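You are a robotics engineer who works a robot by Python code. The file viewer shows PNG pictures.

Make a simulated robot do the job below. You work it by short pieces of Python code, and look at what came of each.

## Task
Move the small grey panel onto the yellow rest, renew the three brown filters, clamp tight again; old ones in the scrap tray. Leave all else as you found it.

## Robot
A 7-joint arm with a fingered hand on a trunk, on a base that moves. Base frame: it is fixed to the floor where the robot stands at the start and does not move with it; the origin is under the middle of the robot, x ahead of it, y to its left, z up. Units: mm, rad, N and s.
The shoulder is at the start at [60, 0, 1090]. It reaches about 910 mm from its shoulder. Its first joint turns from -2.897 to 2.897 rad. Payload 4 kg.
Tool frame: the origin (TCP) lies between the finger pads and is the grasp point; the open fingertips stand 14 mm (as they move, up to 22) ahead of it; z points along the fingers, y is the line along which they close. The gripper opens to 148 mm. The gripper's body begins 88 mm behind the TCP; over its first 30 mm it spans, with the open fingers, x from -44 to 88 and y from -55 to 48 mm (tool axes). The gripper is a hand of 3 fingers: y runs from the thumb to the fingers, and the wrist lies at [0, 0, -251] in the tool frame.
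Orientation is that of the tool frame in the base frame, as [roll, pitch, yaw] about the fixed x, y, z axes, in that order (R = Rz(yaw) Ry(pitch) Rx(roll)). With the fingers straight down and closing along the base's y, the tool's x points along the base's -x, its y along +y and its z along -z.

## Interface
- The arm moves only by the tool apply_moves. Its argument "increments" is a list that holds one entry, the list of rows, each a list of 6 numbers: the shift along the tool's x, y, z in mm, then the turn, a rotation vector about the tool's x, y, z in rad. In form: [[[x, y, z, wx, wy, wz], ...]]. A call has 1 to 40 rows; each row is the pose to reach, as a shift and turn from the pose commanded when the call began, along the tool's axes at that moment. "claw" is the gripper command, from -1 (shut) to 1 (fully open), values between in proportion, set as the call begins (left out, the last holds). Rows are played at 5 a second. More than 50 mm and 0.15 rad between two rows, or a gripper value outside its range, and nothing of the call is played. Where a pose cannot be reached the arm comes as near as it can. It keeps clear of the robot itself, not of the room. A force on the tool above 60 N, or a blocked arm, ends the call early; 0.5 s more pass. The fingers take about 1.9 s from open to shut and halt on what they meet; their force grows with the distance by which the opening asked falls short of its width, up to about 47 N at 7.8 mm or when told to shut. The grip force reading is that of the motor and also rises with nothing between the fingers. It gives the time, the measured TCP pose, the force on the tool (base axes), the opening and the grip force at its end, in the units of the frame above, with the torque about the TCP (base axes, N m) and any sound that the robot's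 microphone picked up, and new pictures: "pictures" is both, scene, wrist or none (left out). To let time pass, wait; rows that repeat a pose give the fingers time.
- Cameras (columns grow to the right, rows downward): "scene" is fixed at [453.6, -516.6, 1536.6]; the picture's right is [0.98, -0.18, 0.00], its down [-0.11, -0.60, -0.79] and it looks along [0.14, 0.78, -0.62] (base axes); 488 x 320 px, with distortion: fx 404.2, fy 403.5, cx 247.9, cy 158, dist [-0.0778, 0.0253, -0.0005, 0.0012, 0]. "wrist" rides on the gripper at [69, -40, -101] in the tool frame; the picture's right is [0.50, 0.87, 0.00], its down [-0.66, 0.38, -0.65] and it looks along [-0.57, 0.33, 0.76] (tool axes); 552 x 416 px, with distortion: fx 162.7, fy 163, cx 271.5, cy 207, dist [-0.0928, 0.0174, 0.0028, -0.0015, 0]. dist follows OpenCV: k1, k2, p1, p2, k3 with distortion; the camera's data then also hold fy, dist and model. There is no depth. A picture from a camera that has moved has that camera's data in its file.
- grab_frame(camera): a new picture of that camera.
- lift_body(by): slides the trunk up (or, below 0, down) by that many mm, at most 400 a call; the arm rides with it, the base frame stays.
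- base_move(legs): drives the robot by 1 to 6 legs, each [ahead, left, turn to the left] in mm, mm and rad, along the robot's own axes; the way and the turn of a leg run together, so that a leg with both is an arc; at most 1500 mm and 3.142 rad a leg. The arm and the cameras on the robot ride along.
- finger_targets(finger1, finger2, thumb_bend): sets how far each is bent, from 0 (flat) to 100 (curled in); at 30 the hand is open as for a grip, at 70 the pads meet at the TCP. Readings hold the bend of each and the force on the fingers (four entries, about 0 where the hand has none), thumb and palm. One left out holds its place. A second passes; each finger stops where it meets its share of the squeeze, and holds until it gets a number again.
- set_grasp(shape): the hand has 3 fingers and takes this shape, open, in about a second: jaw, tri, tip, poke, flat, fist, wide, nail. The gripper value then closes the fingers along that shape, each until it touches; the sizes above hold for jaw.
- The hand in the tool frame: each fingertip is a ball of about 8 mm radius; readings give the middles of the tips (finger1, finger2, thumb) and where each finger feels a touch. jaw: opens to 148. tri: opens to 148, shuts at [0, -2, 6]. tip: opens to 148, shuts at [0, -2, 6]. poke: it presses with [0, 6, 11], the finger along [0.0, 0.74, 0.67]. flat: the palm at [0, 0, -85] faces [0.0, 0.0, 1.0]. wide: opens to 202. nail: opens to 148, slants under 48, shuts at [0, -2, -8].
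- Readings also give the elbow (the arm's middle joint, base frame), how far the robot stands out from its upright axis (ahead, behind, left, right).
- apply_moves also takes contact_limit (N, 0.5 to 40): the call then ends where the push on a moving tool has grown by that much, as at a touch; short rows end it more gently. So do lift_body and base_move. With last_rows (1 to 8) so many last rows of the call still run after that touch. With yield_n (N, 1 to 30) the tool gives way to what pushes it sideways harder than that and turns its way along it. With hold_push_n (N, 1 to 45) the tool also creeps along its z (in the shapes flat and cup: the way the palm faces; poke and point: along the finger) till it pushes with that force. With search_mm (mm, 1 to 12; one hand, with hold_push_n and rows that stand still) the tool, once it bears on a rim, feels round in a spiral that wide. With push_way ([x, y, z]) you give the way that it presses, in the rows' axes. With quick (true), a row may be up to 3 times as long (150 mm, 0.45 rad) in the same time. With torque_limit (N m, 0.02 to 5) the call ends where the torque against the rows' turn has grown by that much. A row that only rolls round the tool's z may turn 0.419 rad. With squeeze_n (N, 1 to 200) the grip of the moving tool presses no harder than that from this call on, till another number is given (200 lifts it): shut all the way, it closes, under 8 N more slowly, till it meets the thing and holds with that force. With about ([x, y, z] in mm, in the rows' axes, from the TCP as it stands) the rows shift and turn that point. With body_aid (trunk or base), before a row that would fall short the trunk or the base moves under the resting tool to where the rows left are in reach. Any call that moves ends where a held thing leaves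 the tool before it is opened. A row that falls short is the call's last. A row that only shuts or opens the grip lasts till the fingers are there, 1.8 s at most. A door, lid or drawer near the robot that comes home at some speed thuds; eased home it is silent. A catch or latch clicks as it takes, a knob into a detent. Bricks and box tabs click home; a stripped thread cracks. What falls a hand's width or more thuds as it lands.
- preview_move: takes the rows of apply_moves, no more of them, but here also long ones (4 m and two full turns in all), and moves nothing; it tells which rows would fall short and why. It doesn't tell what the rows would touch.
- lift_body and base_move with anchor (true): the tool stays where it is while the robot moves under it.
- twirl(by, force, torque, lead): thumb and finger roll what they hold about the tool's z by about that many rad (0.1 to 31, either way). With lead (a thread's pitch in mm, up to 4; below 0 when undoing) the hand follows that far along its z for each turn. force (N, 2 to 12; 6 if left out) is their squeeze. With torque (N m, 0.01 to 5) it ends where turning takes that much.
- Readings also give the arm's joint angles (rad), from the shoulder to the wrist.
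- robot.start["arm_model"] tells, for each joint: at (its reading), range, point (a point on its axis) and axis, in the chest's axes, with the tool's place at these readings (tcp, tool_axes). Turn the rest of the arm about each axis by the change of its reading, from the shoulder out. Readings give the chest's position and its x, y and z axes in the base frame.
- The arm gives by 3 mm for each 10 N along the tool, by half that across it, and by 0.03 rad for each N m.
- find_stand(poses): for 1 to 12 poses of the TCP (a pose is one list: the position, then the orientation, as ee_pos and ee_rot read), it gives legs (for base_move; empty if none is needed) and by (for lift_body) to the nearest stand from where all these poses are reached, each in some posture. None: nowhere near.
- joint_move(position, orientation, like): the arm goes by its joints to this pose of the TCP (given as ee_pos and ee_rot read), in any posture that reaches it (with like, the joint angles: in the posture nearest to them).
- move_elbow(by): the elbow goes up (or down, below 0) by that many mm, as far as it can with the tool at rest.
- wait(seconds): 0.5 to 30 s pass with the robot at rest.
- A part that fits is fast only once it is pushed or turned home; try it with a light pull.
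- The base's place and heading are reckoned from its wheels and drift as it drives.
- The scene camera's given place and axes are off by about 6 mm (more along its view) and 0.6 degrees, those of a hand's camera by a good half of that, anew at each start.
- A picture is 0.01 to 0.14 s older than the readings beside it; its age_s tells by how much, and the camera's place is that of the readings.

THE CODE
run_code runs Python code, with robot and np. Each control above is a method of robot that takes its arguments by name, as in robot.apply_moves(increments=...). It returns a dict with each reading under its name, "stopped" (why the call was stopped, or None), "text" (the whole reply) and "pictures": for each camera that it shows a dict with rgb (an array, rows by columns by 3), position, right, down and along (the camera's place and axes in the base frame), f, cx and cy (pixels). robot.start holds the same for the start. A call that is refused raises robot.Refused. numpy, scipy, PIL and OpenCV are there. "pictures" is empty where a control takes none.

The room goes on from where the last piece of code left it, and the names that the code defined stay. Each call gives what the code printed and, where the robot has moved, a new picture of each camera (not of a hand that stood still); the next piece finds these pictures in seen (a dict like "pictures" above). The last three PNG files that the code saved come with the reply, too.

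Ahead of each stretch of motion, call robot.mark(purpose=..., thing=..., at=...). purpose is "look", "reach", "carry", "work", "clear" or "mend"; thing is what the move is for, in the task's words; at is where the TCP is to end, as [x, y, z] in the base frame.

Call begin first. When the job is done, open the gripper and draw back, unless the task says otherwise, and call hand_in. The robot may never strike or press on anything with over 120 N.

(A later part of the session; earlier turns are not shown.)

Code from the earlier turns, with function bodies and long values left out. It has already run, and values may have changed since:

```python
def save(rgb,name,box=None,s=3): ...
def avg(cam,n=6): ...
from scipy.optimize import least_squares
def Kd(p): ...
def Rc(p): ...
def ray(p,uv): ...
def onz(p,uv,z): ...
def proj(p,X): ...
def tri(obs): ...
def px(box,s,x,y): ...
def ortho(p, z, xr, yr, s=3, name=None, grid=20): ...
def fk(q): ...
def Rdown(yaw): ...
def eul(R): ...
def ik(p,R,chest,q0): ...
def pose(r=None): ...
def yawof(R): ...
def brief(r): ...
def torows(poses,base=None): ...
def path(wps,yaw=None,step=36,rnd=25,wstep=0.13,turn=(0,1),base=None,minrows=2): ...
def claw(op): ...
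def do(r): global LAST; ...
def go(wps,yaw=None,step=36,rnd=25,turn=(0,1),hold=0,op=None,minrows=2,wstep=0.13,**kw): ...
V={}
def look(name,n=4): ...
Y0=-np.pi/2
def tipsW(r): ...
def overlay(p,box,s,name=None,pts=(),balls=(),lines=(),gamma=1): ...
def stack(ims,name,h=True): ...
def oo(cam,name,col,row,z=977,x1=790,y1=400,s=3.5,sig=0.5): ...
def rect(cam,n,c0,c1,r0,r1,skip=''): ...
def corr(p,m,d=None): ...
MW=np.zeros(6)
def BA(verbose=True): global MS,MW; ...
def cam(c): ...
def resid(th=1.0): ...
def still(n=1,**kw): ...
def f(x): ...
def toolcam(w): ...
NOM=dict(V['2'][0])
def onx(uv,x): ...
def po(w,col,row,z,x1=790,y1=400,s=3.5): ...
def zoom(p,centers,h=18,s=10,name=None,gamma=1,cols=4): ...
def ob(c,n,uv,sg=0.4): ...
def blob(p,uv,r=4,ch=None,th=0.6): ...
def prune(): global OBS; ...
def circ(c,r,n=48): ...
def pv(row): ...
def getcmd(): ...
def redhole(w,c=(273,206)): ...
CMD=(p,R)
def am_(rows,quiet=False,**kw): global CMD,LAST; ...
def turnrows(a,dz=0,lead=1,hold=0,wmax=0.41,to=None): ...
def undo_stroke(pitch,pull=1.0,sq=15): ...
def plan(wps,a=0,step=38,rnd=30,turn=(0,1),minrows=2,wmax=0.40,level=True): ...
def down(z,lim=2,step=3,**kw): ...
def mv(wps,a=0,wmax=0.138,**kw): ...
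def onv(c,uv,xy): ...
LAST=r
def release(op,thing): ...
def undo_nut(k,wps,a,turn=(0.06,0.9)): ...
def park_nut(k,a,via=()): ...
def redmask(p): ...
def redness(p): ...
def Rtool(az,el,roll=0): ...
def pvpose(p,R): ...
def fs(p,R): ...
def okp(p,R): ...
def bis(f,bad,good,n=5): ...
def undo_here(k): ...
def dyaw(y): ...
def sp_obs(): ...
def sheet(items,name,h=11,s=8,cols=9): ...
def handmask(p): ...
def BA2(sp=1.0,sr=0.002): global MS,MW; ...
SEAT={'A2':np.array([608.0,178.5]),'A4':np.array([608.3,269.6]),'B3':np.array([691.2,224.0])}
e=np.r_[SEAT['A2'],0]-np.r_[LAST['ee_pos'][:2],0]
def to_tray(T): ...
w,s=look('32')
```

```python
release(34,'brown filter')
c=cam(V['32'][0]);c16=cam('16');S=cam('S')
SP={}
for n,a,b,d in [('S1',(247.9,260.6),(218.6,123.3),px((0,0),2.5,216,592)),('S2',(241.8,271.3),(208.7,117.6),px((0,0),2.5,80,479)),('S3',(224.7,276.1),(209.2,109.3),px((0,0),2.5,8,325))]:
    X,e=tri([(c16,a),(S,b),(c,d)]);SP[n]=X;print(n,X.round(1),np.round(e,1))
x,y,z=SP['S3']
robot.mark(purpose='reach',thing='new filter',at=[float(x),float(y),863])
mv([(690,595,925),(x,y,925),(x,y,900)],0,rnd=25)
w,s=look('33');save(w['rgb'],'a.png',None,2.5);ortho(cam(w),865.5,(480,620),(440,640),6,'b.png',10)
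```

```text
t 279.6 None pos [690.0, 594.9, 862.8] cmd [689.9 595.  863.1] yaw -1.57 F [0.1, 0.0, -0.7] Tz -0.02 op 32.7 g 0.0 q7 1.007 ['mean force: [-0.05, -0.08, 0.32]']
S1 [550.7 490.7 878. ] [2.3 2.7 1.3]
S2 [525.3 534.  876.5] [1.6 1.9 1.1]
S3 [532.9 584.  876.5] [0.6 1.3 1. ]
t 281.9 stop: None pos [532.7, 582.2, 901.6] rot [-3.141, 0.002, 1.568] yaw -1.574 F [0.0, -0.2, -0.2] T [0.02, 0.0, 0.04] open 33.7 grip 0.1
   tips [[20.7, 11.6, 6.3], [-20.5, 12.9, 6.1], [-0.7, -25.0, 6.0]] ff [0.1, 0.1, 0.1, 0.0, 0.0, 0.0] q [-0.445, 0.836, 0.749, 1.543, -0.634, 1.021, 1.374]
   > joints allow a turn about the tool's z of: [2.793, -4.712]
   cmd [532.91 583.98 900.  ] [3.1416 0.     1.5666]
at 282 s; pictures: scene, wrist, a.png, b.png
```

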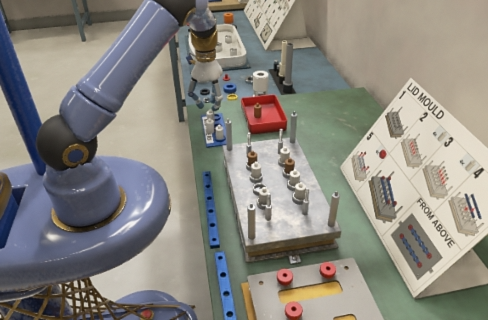

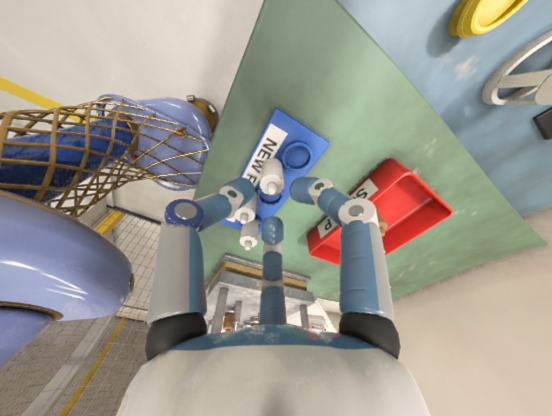

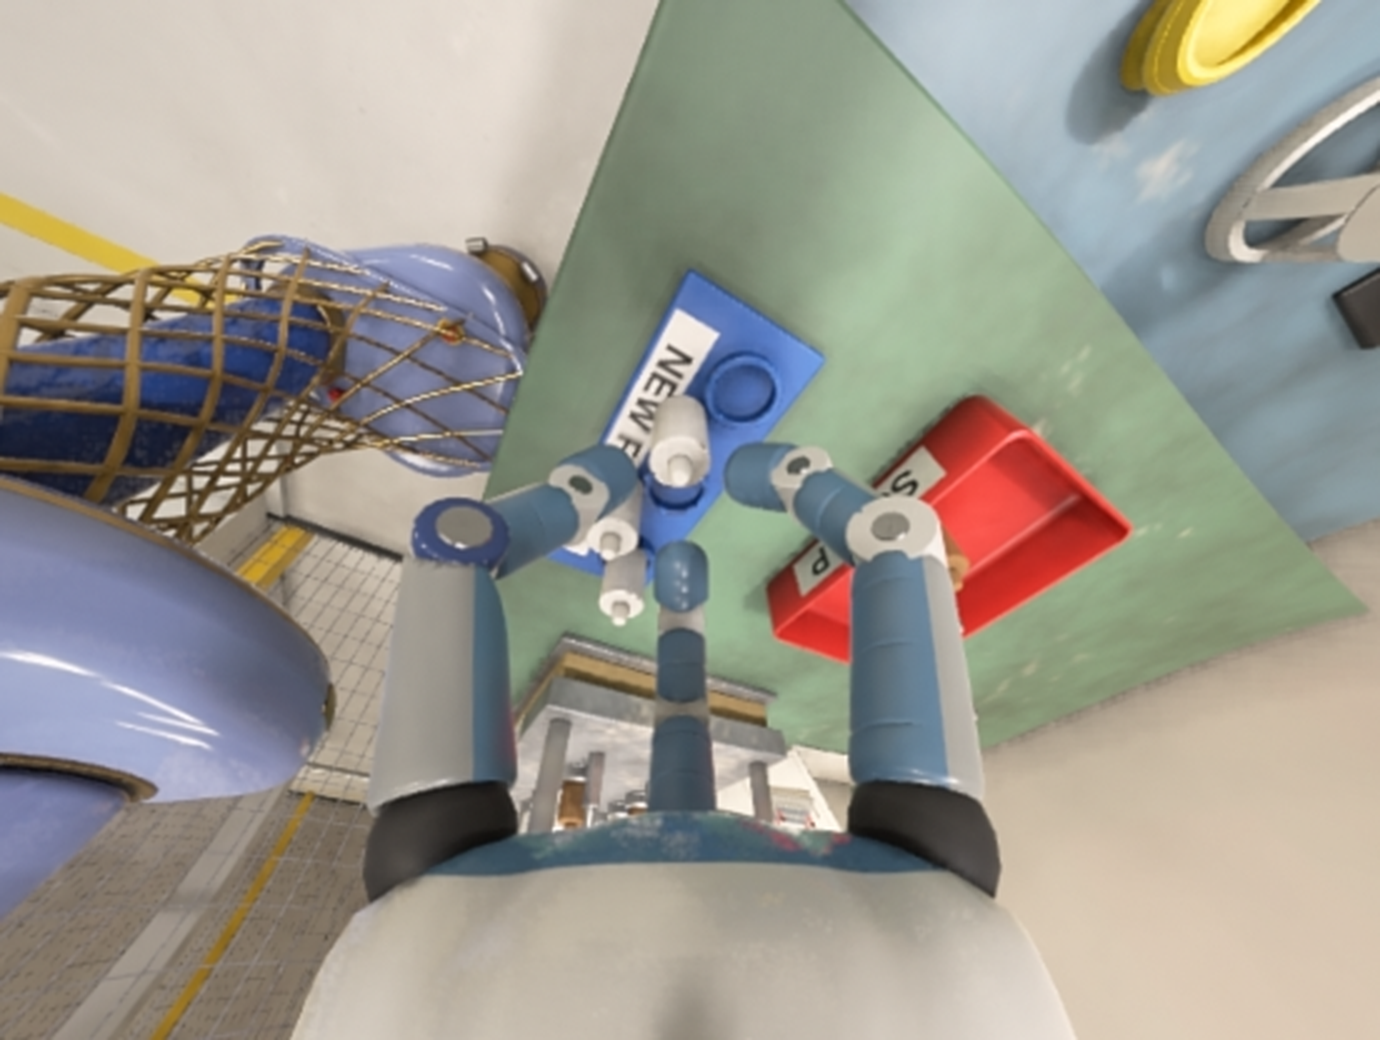

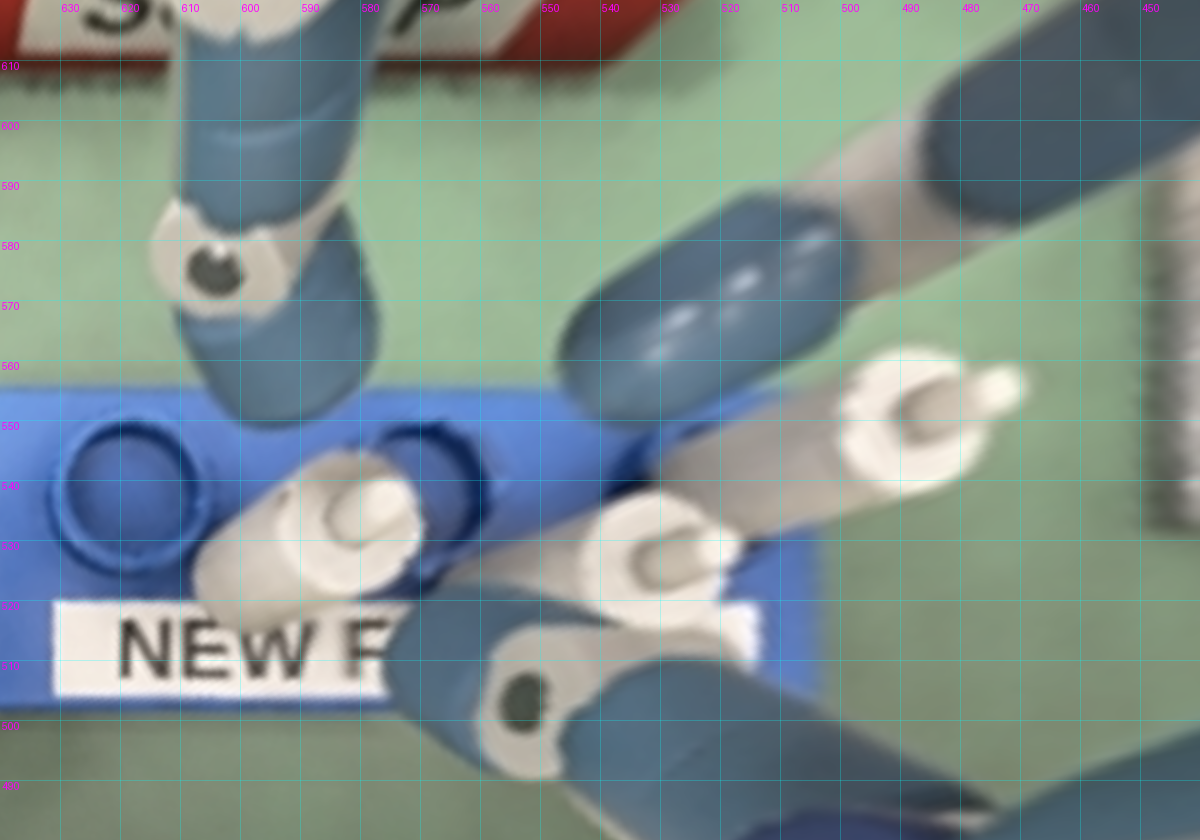

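```python
RN=Rc(NOM);PN=np.array([69.,-40,-101])
def tcp_of(w):
    R=Rc(w)@RN.T;return np.array(w['position'])-R@PN,R
p,R=tcp_of(V['33'][0]);print(p,eul(R),V['33'][0]['r']['ee_pos'])
off=np.array([533.0,581.7])-p[:2];print(off)
SPc={'S2':np.array([526.6,531.])-p[:2]+CMD[0][:2],'S1':np.array([550.,488.])-p[:2]+CMD[0][:2]}
t=CMD[0][:2]+off
mv([(t[0],t[1],885),(t[0],t[1],862)],step=16)
am_([[0]*6]*2,claw=claw(12),squeeze_n=6)
w,s=look('34')
def to_seat(k):
    x,y=CMD[0][:2];X,Y=SEAT[k]
    robot.mark(purpose='carry',thing='new filter',at=[float(X),float(Y),919])
    mv([(x,y,935),(630,430,1018),(X,Y+5,1015),(X,Y,939)],0,rnd=40)
if min(LAST['finger forces'][0],LAST['finger forces'][1],LAST['finger forces'][4])>1.5:
    to_seat('A2')
w,s=look('35');stack([overlay(V[k][0],(232,140,312,240),7) for k in ('34','35','31')],'a.png')
```

```text
[532.43691981 583.36831113 900.75471551] [-3.1402389   0.00157461  1.56897085] [532.7, 582.2, 901.6]
[ 0.56308019 -1.66831113]
t 283.0 stop: None pos [532.8, 582.0, 860.5] rot [-3.141, 0.002, 1.568] yaw -1.574 F [0.3, 1.0, -0.5] T [0.01, -0.01, -0.01] open 33.7 grip 0.1
   tips [[20.7, 11.6, 6.3], [-20.5, 12.9, 6.1], [-0.7, -25.0, 6.0]] ff [0.0, 0.0, 0.0, 0.1, 0.0, 0.1] q [-0.456, 0.904, 0.726, 1.559, -0.693, 0.955, 1.41]
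   > joints allow a turn about the tool's z of: [2.793, -4.712]
   cmd [533.48 582.31 862.  ] [3.1416 0.     1.5666]
t 283.9 stop: None pos [533.0, 582.1, 860.9] rot [-3.141, 0.002, 1.568] yaw -1.574 F [0.2, -0.6, -0.3] T [0.04, 0.02, -0.04] open 22.6 grip 4.7
   tips [[15.5, 8.6, 4.5], [-15.5, 8.9, 4.8], [0.0, -17.6, 5.1]] ff [3.3, 3.0, 0.0, 0.0, 3.3, 0.0] q [-0.456, 0.902, 0.726, 1.559, -0.693, 0.953, 1.41]
   > mean force: [-0.21, -0.25, 0.3]
   > touch: [[11.3, 5.9, 4.6], [-9.6, 5.8, 5.2], [-0.3, -10.7, 4.7]]
   > joints allow a turn about the tool's z of: [2.793, -4.712]
   cmd [533.48 582.31 862.  ] [3.1416 0.     1.5666]
t 288.0 stop: None pos [607.7, 176.9, 939.5] rot [-3.141, 0.0, 1.568] yaw -1.574 F [-0.7, -0.7, -0.9] T [0.01, -0.01, 0.03] open 21.6 grip 5.7
   tips [[15.5, 8.6, 4.5], [-14.5, 9.0, 5.7], [-1.0, -17.5, 5.9]] ff [4.5, 4.5, 0.0, 0.1, 4.6, 0.1] q [0.705, 0.433, 0.874, 2.079, -0.452, 0.829, 0.443]
   > touch: [[10.6, 6.2, 5.7], [-9.5, 6.5, 4.5], [0.7, -11.5, 6.0]]
   > joints allow a turn about the tool's z of: [2.967, -4.014]
   cmd [608.  178.5 939. ] [3.1416 0.     1.5666]
at 288 s; pictures: scene, wrist, a.png
```

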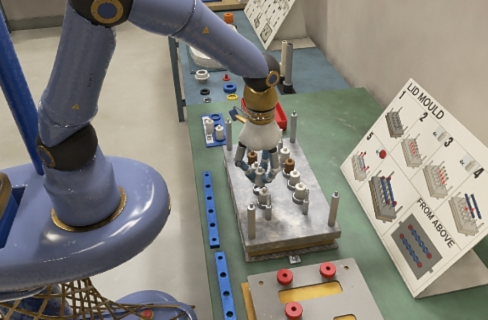

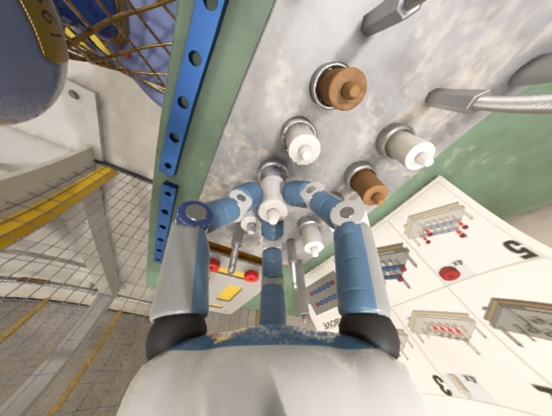

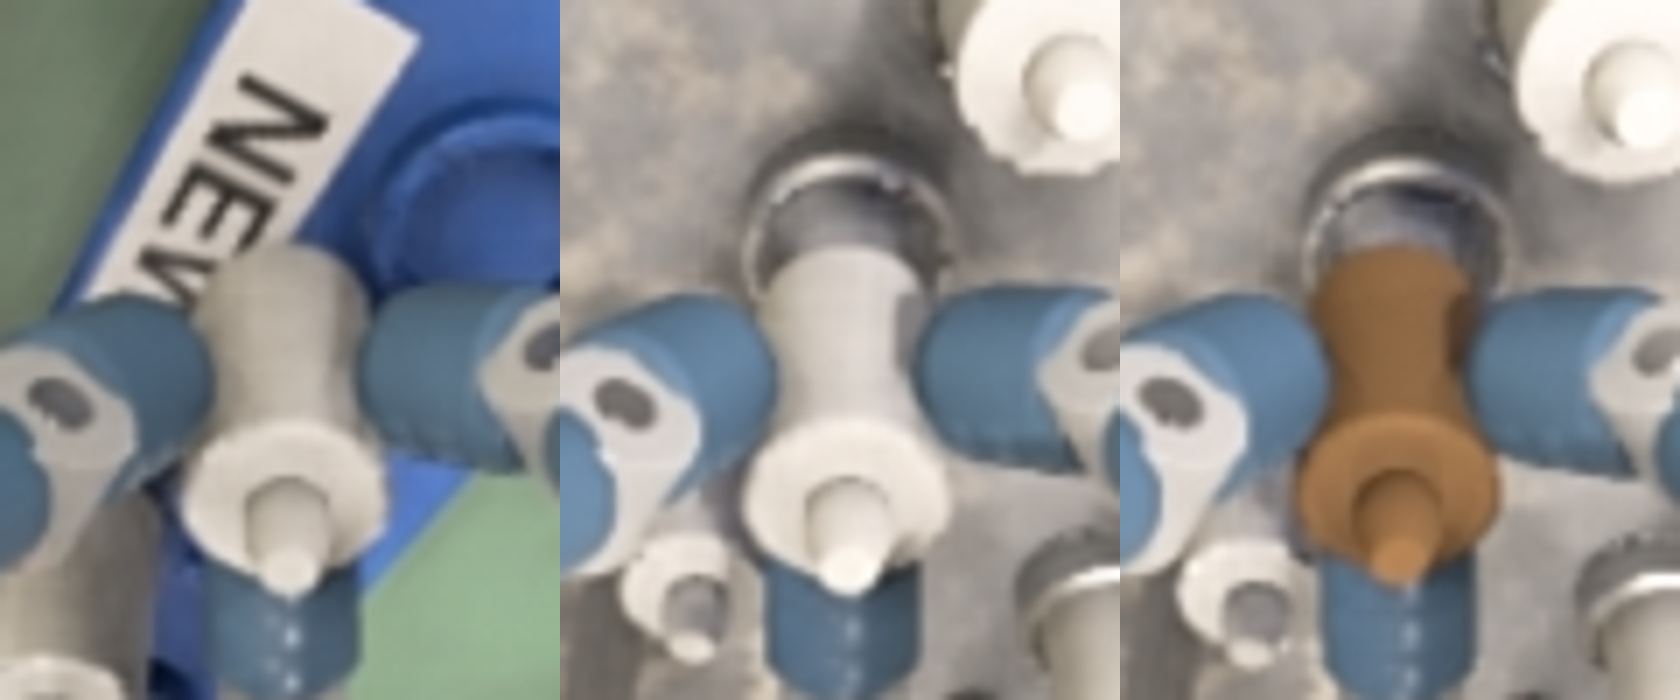

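```python
def silh(c,ctr,rad,which):
    uv=proj(c,circ(ctr,rad,181));return {'l':uv[:,0].min(),'r':uv[:,0].max(),'t':uv[:,1].min(),'b':uv[:,1].max(),'u':(uv[:,0].min()+uv[:,0].max())/2}[which]
def fit_ut(c,z,rad,u,t,x0):
    s=least_squares(lambda x:[silh(c,(x[0],x[1],z),rad,'u')-u,silh(c,(x[0],x[1],z),rad,'t')-t],x0,diff_step=1e-4);return s.x
def show(k,seat,fb,name='a.png',ft=None):
    c=cam(V[k][0]);p,R=tcp_of(V[k][0])
    L=[circ((*seat,891.3),15.3),circ((*seat,891.3),13),circ((*fb,p[2]-37.5),10),circ((*fb,p[2]-34.5),12),circ((*(ft if ft is not None else fb),p[2]+3),12)]
    return overlay(c,(242,150,302,230),13,name,lines=L)
ims=[]
for k in ('30','31','35'):
    p,R=tcp_of(V[k][0]);print(k,p.round(1));ims.append(show(k,SEAT['A2'],p[:2],None))
stack(ims[1:],'a.png')
```

```text
30 [607.5 179.5 919.6]
31 [607.9 178.  940.5]
35 [607.8 176.4 940.6]
at 288 s; pictures: a.png
```

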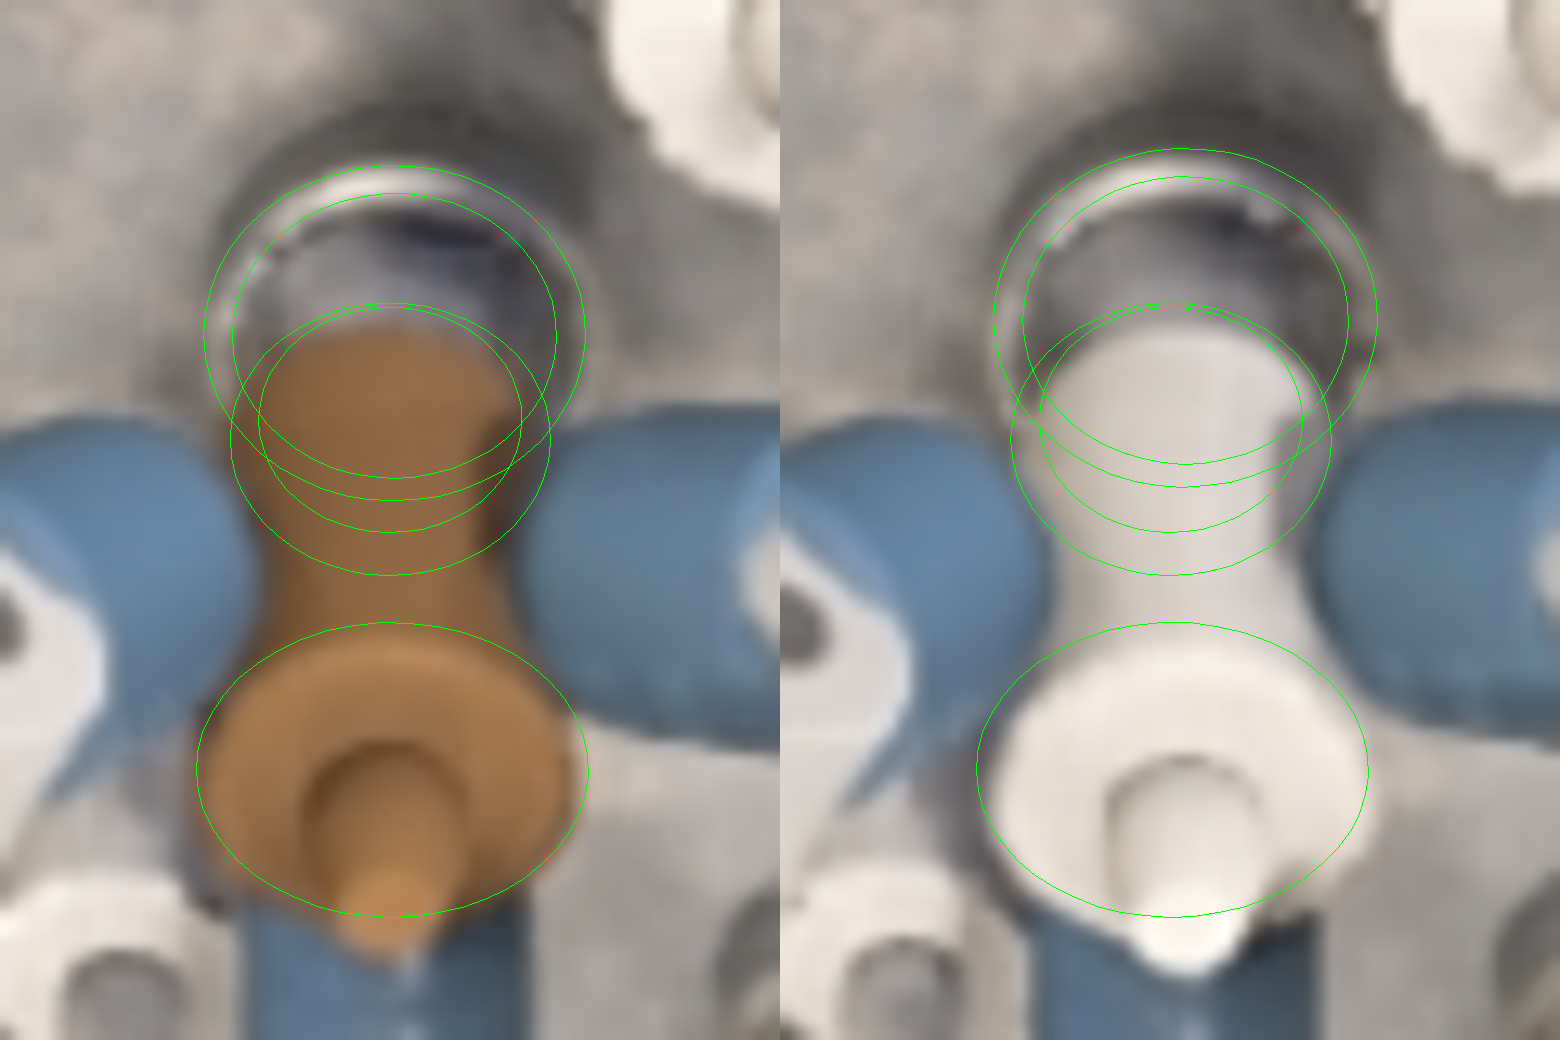

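```python
def insert(d,z=914,lim=3,zc=None):
    x,y=CMD[0][:2]+d;z0=CMD[0][2]
    pts=[(x,y,zz) for zz in np.linspace(z0-3,z,max(2,int(np.ceil((z0-3-z)/4))+1))]
    return am_([list(CMD[1].T@(np.array(p)-CMD[0]))+[0,0,0] for p in pts],contact_limit=lim)
insert(np.array([0.2,1.0]))
w,s=look('36');stack([overlay(V[k][0],(232,140,312,240),9) for k in ('36','30')],'a.png')
```

```text
t 290.1 stop: stopped in row 7: the force on the tool changed by as much as was asked; the commanded pose now lies on the row's line, as far along as the tool got pos [607.9, 179.7, 916.4] rot [-3.141, 0.0, 1.568] yaw -1.574 F [0.2, 0.1, 1.7] T [-0.03, 0.01, -0.01] open 21.6 grip 5.4
   tips [[15.5, 8.6, 4.5], [-14.5, 9.0, 5.7], [-1.0, -17.5, 5.9]] ff [5.0, 4.8, 0.0, 0.0, 5.0, 0.0] q [0.653, 0.478, 0.824, 2.098, -0.506, 0.771, 0.49]
   > touch: [[11.7, 6.5, 4.7], [-9.7, 6.3, 4.5], [-0.4, -11.0, 5.9]]
   > joints allow a turn about the tool's z of: [3.84, -4.014]
   > stopped in row 7: the force on the tool changed by as much as was asked; the commanded pose now lies on the row's line, as far along as the tool got
   cmd [608.48 179.43 916.24] [ 3.1403 -0.0012  1.5659]
at 290 s; pictures: scene, wrist, a.png
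```

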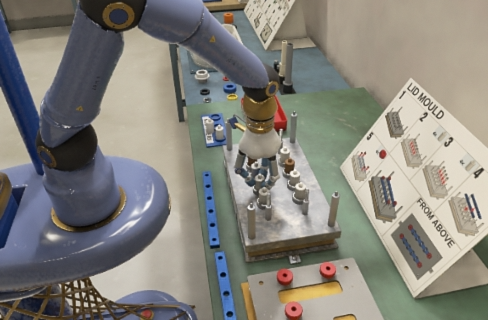

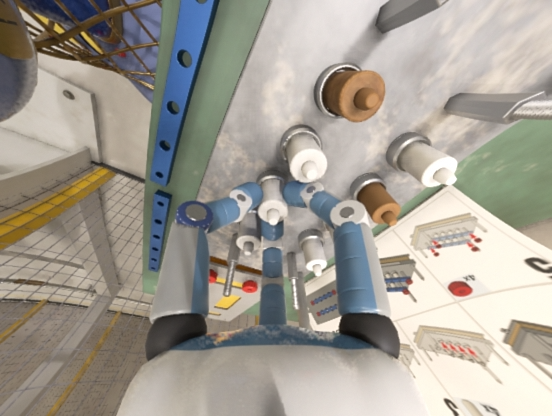

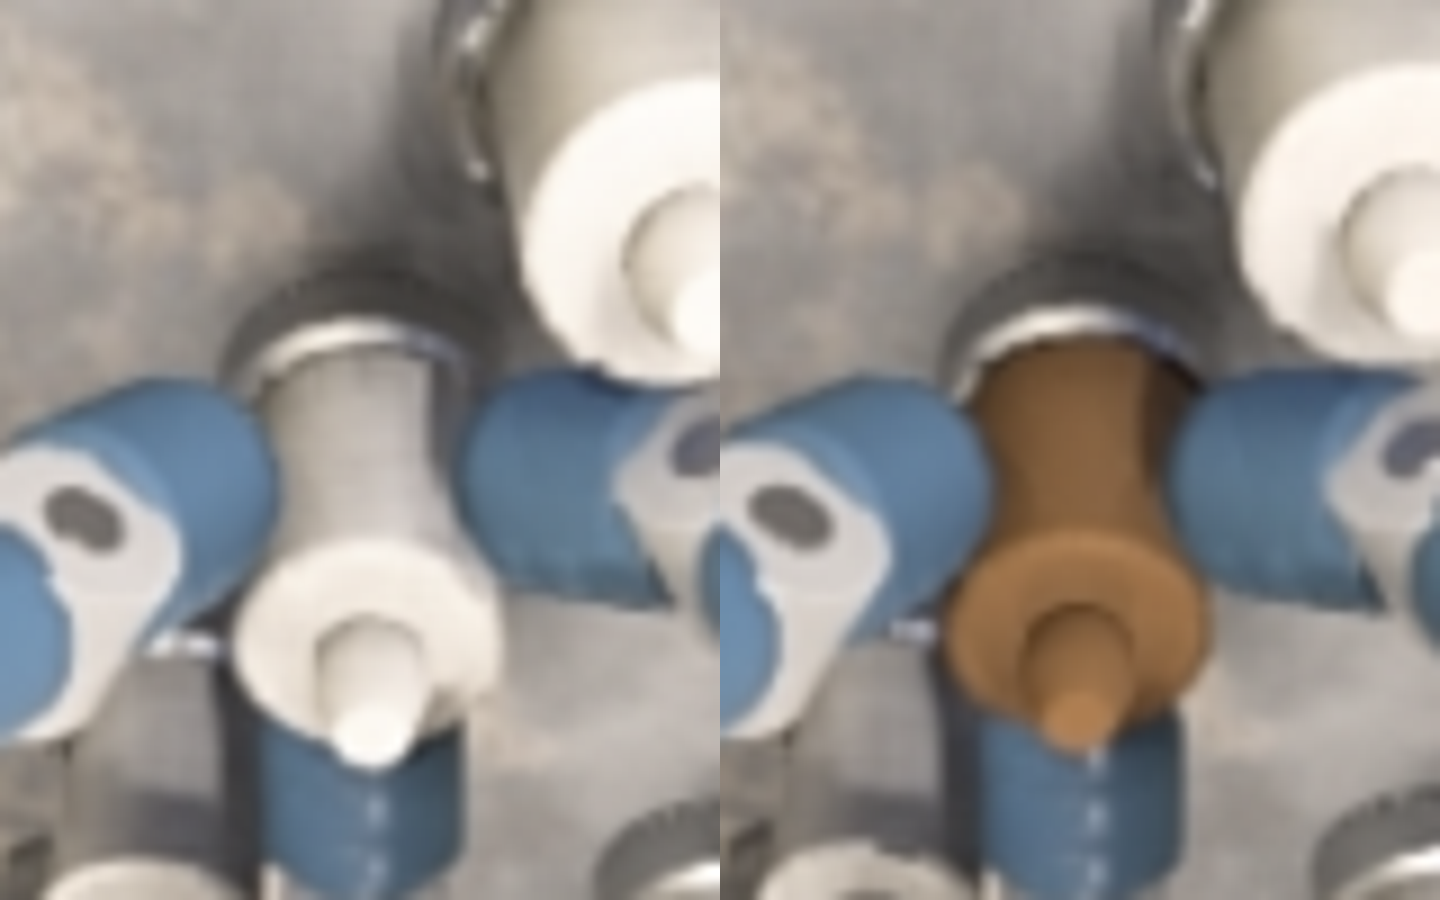

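```python
release(34,'new filter')
w,s=look('37')
def take_old(k,tag):
    x,y=CMD[0][:2];X,Y=SEAT[k]
    robot.mark(purpose='reach',thing='brown filter',at=[float(X),float(Y),919])
    mv([(x,y,970),(X,Y,970),(X,Y,919)],0,rnd=22,step=26)
    if LAST['stopped'] or np.linalg.norm(LAST['contact_force'])>2.5: return False
    am_([[0]*6]*2,claw=claw(12),squeeze_n=6);look(tag)
    ff=LAST['finger forces'];return min(ff[0],ff[1],ff[4])>1.5
if take_old('A4','38'):
    robot.mark(purpose='carry',thing='brown filter',at=[726,562,863]);to_tray((726,562))
w,s=look('39');stack([overlay(V[k][0],(232,140,312,240),7) for k in ('37','38','39')],'a.png');save(s['rgb'],'c.png',(170,20,380,220),6)
```

```text
t 291.4 None pos [608.0, 179.7, 916.0] cmd [608.5 179.4 916.2] yaw -1.57 F [-1.0, -0.8, -0.2] Tz 0.01 op 34.1 g 0.1 q7 0.492 ['mean force: [-0.12, 0.08, 0.58]']
t 293.8 stop: None pos [606.7, 269.1, 918.3] rot [-3.141, 0.0, 1.568] yaw -1.574 F [-0.4, 0.1, -0.7] T [-0.02, -0.02, -0.02] open 34.4 grip 0.0
   tips [[20.2, 12.1, 5.6], [-20.9, 13.1, 4.6], [0.2, -25.1, 5.9]] ff [0.1, 0.0, 0.1, 0.0, 0.0, 0.1] q [0.412, 0.511, 0.824, 2.046, -0.522, 0.805, 0.726]
   > joints allow a turn about the tool's z of: [3.665, -4.189]
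   cmd [608.3 269.6 919. ] [3.1416 0.     1.5659]
t 294.9 stop: None pos [606.6, 269.1, 918.3] rot [-3.141, 0.0, 1.568] yaw -1.574 F [-0.2, 1.1, 0.1] T [0.01, 0.0, 0.01] open 22.7 grip 4.1
   tips [[15.7, 9.5, 5.3], [-16.1, 9.7, 5.4], [-0.6, -18.3, 5.6]] ff [3.0, 2.6, 0.0, 0.0, 3.0, 0.0] q [0.412, 0.511, 0.824, 2.046, -0.522, 0.805, 0.726]
   > mean force: [0.01, 0.19, 0.21]
   > touch: [[11.3, 6.2, 4.7], [-10.8, 6.2, 5.4], [0.9, -10.6, 5.7]]
   > joints allow a turn about the tool's z of: [3.665, -4.189]
   cmd [608.3 269.6 919. ] [3.1416 0.     1.5659]
t 298.4 stop: None pos [725.2, 561.2, 867.7] rot [-3.141, 0.002, 1.568] yaw -1.574 F [-0.1, -0.3, -0.6] T [0.04, -0.01, 0.05] open 21.5 grip 4.2
   tips [[15.7, 9.5, 5.3], [-16.1, 9.7, 5.4], [-0.6, -18.3, 5.6]] ff [3.2, 2.5, 0.1, 0.0, 2.5, 0.0] q [-0.443, 1.236, 0.675, 0.742, -0.658, 1.314, 0.899]
   > touch: [[10.9, 5.7, 5.4], [-10.7, 5.9, 4.6], [0.9, -10.6, 6.6]]
   > joints allow a turn about the tool's z of: [2.269, -4.014]
   cmd [726. 562. 870.] [3.1416 0.     1.5659]
t 300.1 stop: stopped in row 6: the force on the tool changed by as much as was asked; the commanded pose now lies on the row's line, as far along as the tool got pos [725.5, 562.2, 860.1] rot [-3.141, 0.002, 1.568] yaw -1.574 F [1.1, 0.3, 0.1] T [-0.01, 0.01, 0.01] open 23.1 grip 4.9
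   tips [[15.7, 9.5, 5.3], [-14.9, 8.7, 5.5], [0.8, -17.8, 4.9]] ff [4.0, 3.4, 0.0, 0.0, 3.6, 0.1] q [-0.443, 1.244, 0.67, 0.749, -0.658, 1.299, 0.902]
   > touch: [[11.2, 6.1, 4.9], [-10.5, 5.3, 5.3], [0.3, -12.4, 5.3]]
   > joints allow a turn about the tool's z of: [2.269, -4.014]
   > stopped in row 6: the force on the tool changed by as much as was asked; the commanded pose now lies on the row's line, as far along as the tool got
   cmd [725.42 562.02 860.13] [-3.1405  0.0014  1.5668]
at 300 s; pictures: scene, wrist, a.png, c.png
```

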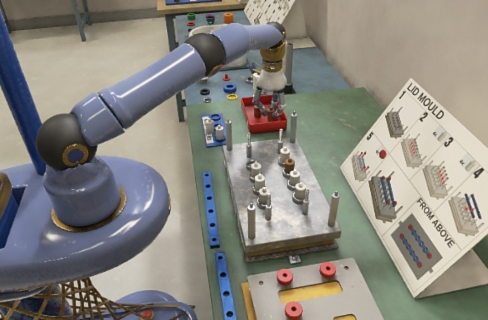

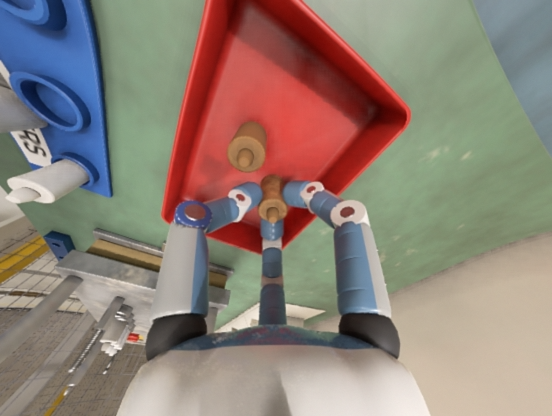

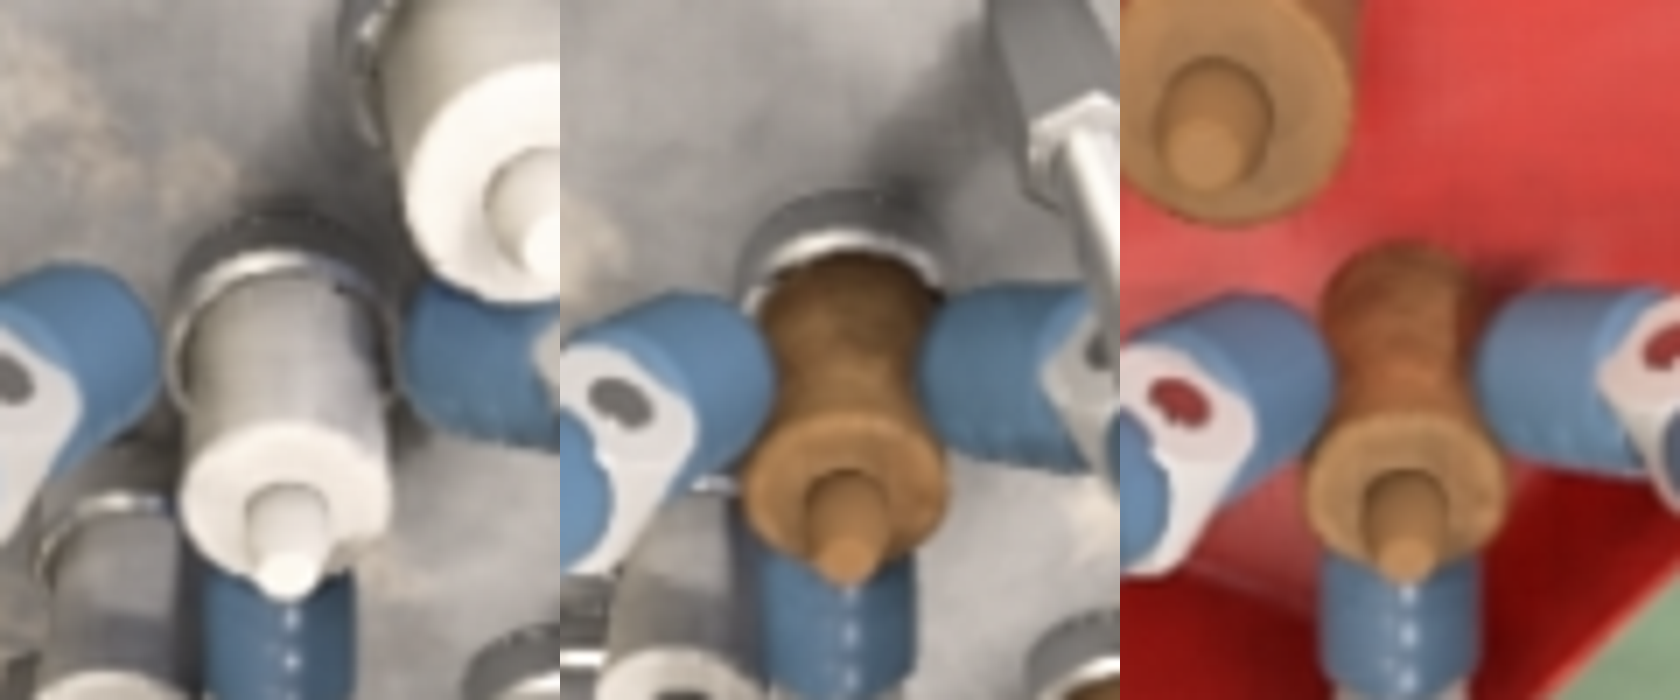

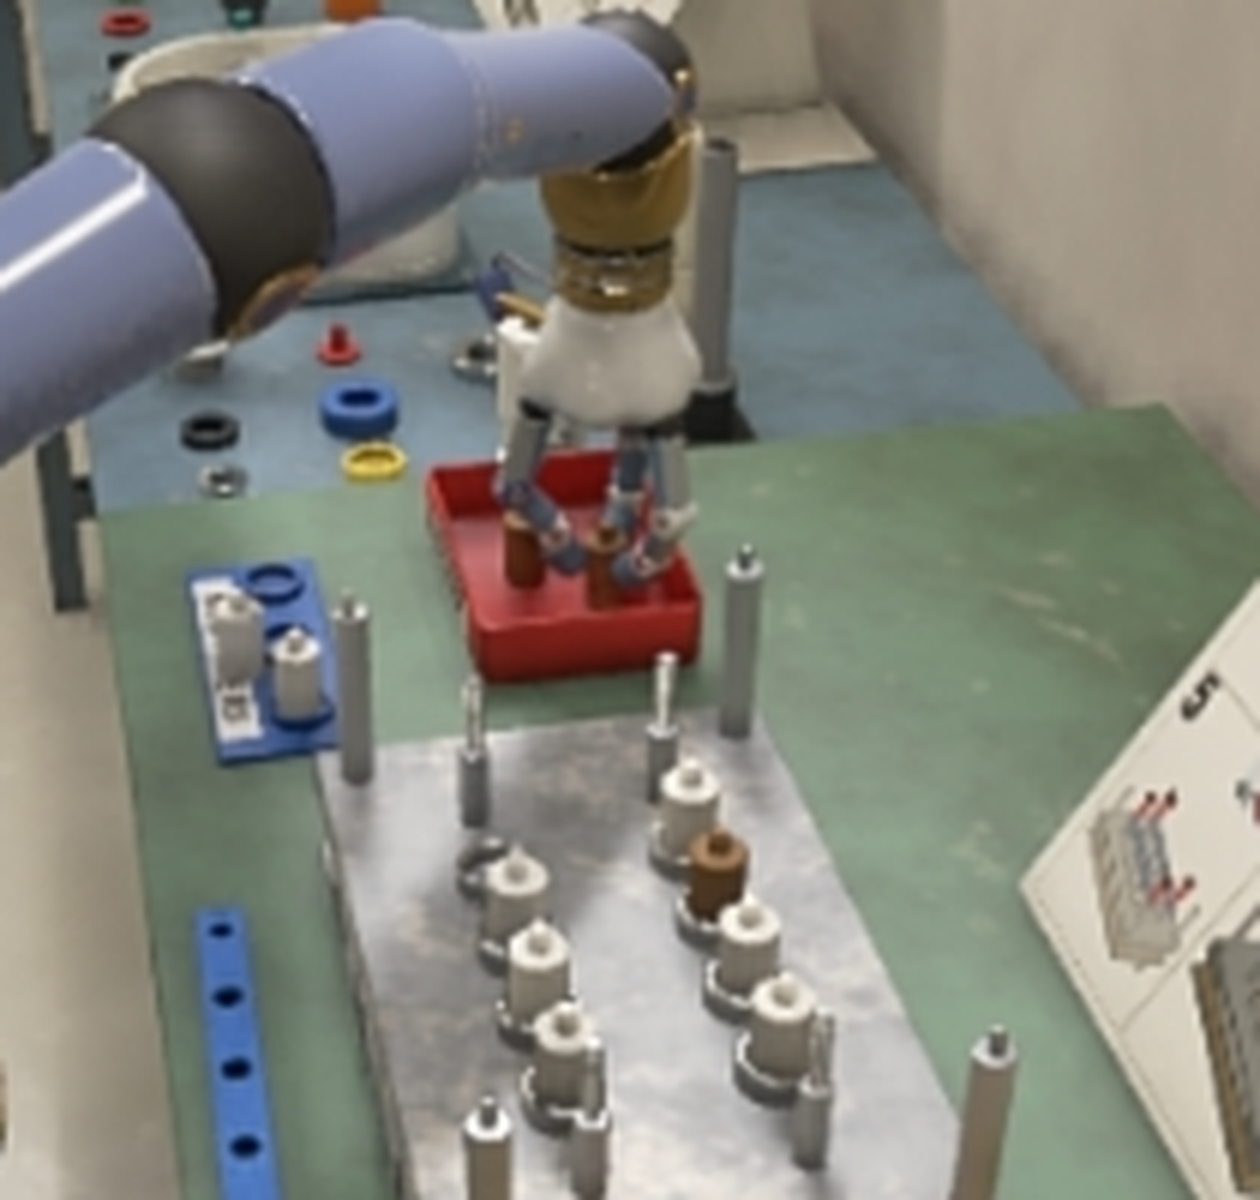

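```python
release(34,'brown filter')
def take_new(n,tag):
    x,y=CMD[0][:2];X,Y=SPc[n]
    robot.mark(purpose='reach',thing='new filter',at=[float(X),float(Y),862])
    mv([(x,y,925),(X,Y,925),(X,Y,862)],0,rnd=25,step=32)
    w,s=look(tag+'o')
    if LAST['stopped'] or np.linalg.norm(LAST['contact_force'])>2.5: return False
    am_([[0]*6]*2,claw=claw(12),squeeze_n=6);look(tag)
    ff=LAST['finger forces'];return min(ff[0],ff[1],ff[4])>1.5
print(SPc)
if take_new('S1','40'): to_seat('A4')
w,s=look('41');p,R=tcp_of(w);print(p.round(1))
stack([overlay(V['40o'][0],(232,140,312,240),7),show('41',SEAT['A4'],p[:2],None)],'a.png')
```

```text
t 301.4 None pos [725.5, 562.3, 860.2] cmd [725.4 562.  860.1] yaw -1.57 F [-0.2, 0.2, 0.0] Tz 0.01 op 34.9 g 0.0 q7 0.902 ['mean force: [0.19, 0.02, -0.03]']
{'S2': array([527.0773764 , 531.61031497]), 'S1': array([550.4773764 , 488.61031497])}
t 304.2 stop: None pos [550.9, 489.9, 863.4] rot [-3.141, 0.002, 1.568] yaw -1.574 F [-0.6, 0.6, 0.0] T [-0.01, 0.01, 0.0] open 35.1 grip 0.1
   tips [[21.7, 13.3, 4.9], [-21.2, 11.6, 5.6], [0.2, -24.9, 6.1]] ff [0.0, 0.0, 0.2, 0.1, 0.1, 0.0] q [-0.257, 0.756, 0.7, 1.822, -0.654, 0.812, 1.297]
   > joints allow a turn about the tool's z of: [2.967, -4.712]
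   cmd [550.48 488.61 862.  ] [3.1416 0.     1.5668]
t 305.2 stop: None pos [551.1, 490.0, 863.5] rot [-3.141, 0.0, 1.568] yaw -1.574 F [0.1, 0.0, 0.0] T [0.0, 0.0, 0.0] open 23.3 grip 5.7
   tips [[16.2, 8.0, 4.8], [-15.1, 9.1, 4.4], [0.2, -17.0, 5.2]] ff [4.5, 4.4, 0.0, 0.1, 4.5, 0.0] q [-0.257, 0.756, 0.7, 1.822, -0.654, 0.812, 1.297]
   > mean force: [-0.12, 0.24, 0.39]
   > touch: [[10.7, 5.9, 5.0], [-10.8, 4.9, 4.6], [0.5, -12.4, 4.3]]
   > joints allow a turn about the tool's z of: [2.967, -4.712]
   cmd [550.48 488.61 862.  ] [3.1416 0.     1.5668]
t 308.3 stop: None pos [607.1, 266.3, 940.0] rot [-3.141, 0.0, 1.568] yaw -1.574 F [0.1, -0.3, 0.1] T [-0.02, -0.04, -0.01] open 23.2 grip 5.6
   tips [[16.2, 8.0, 4.8], [-15.1, 9.1, 4.4], [0.2, -17.0, 5.2]] ff [5.0, 4.9, 0.0, 0.1, 4.3, 0.0] q [0.414, 0.449, 0.812, 2.032, -0.436, 0.841, 0.649]
   > touch: [[12.3, 6.2, 5.1], [-10.1, 5.6, 5.6], [0.9, -12.2, 5.2]]
   > joints allow a turn about the tool's z of: [3.665, -4.189]
   cmd [608.3 269.6 939. ] [3.1416 0.     1.5668]
[606.6 268.4 939.7]
at 308 s; pictures: scene, wrist, a.png
```

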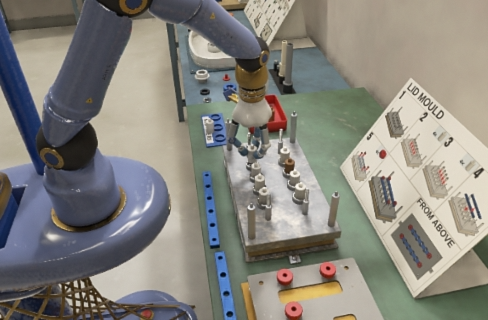

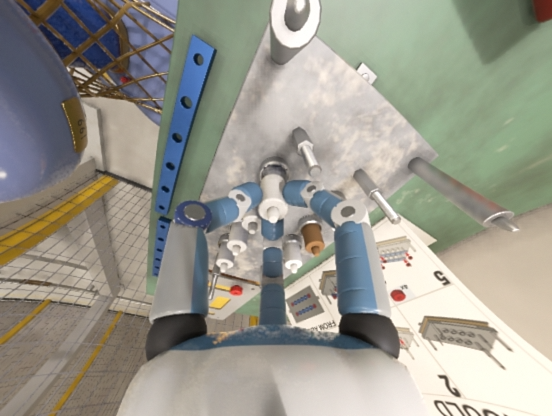

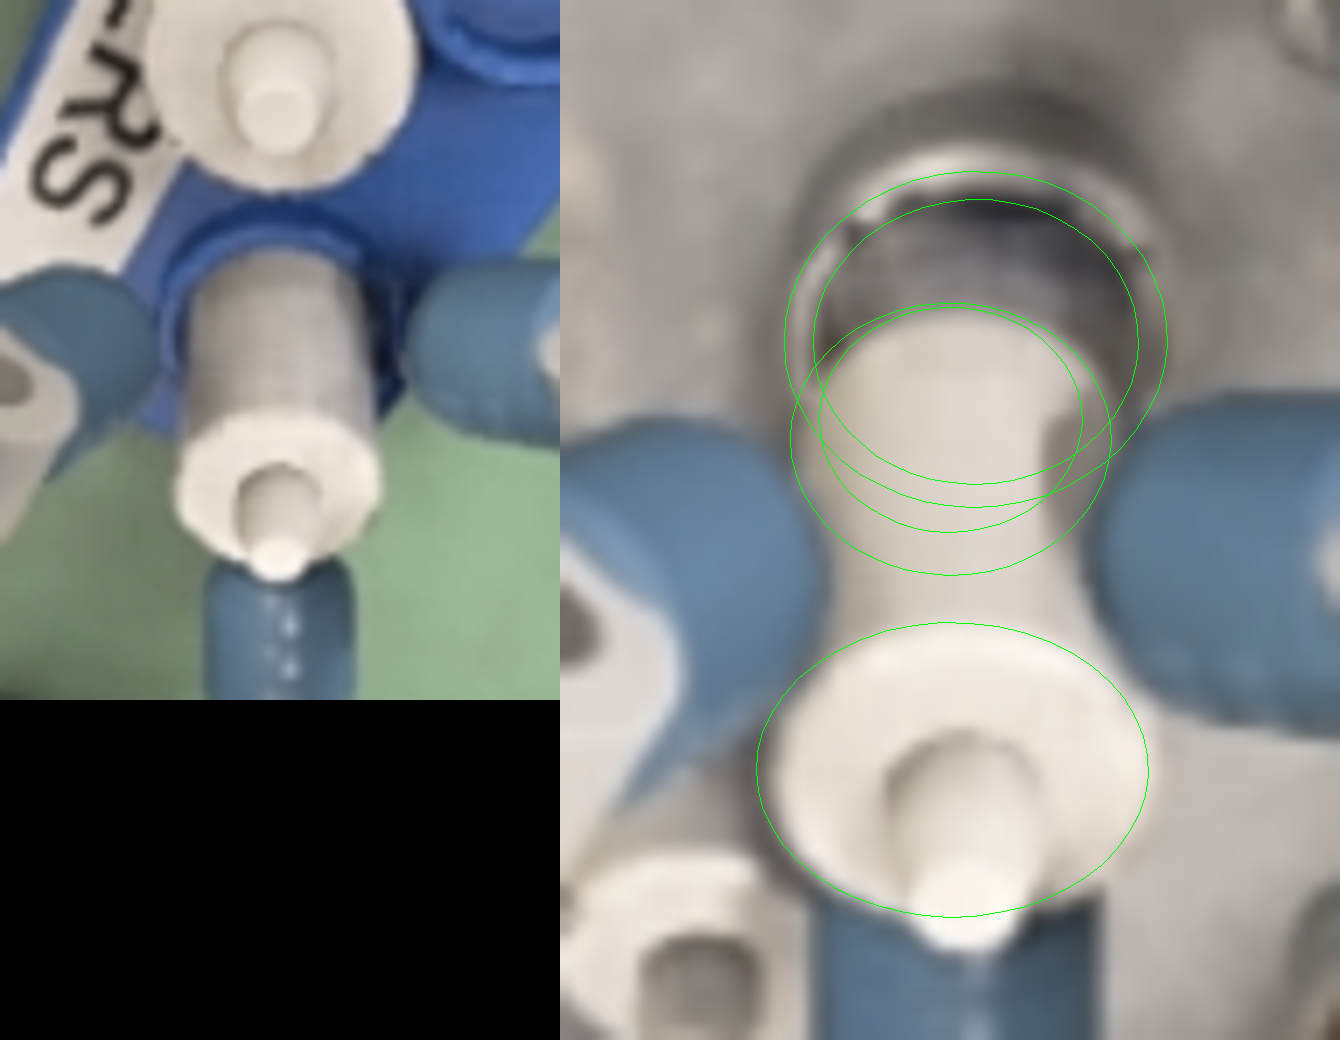

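```python
insert(np.array([0.0,1.4]))
w,s=look('42');stack([overlay(V[k][0],(232,140,312,240),9) for k in ('42','38')],'a.png')
```

```text
t 310.3 stop: stopped in row 7: the force on the tool changed by as much as was asked; the commanded pose now lies on the row's line, as far along as the tool got pos [608.4, 270.4, 917.2] rot [-3.141, 0.0, 1.568] yaw -1.574 F [0.6, 0.0, 0.2] T [0.02, 0.02, -0.03] open 23.5 grip 6.4
   tips [[16.2, 8.0, 4.8], [-14.5, 8.3, 4.5], [0.5, -17.7, 4.9]] ff [5.0, 4.7, 0.0, 0.1, 4.7, 0.1] q [0.368, 0.496, 0.768, 2.044, -0.483, 0.791, 0.695]
   > touch: [[11.4, 5.7, 5.1], [-10.6, 4.6, 5.2], [0.6, -12.2, 5.1]]
   > joints allow a turn about the tool's z of: [3.665, -4.189]
   > stopped in row 7: the force on the tool changed by as much as was asked; the commanded pose now lies on the row's line, as far along as the tool got
   cmd [608.41 270.95 917.91] [-3.14    0.0006  1.567 ]
at 310 s; pictures: scene, wrist, a.png
```

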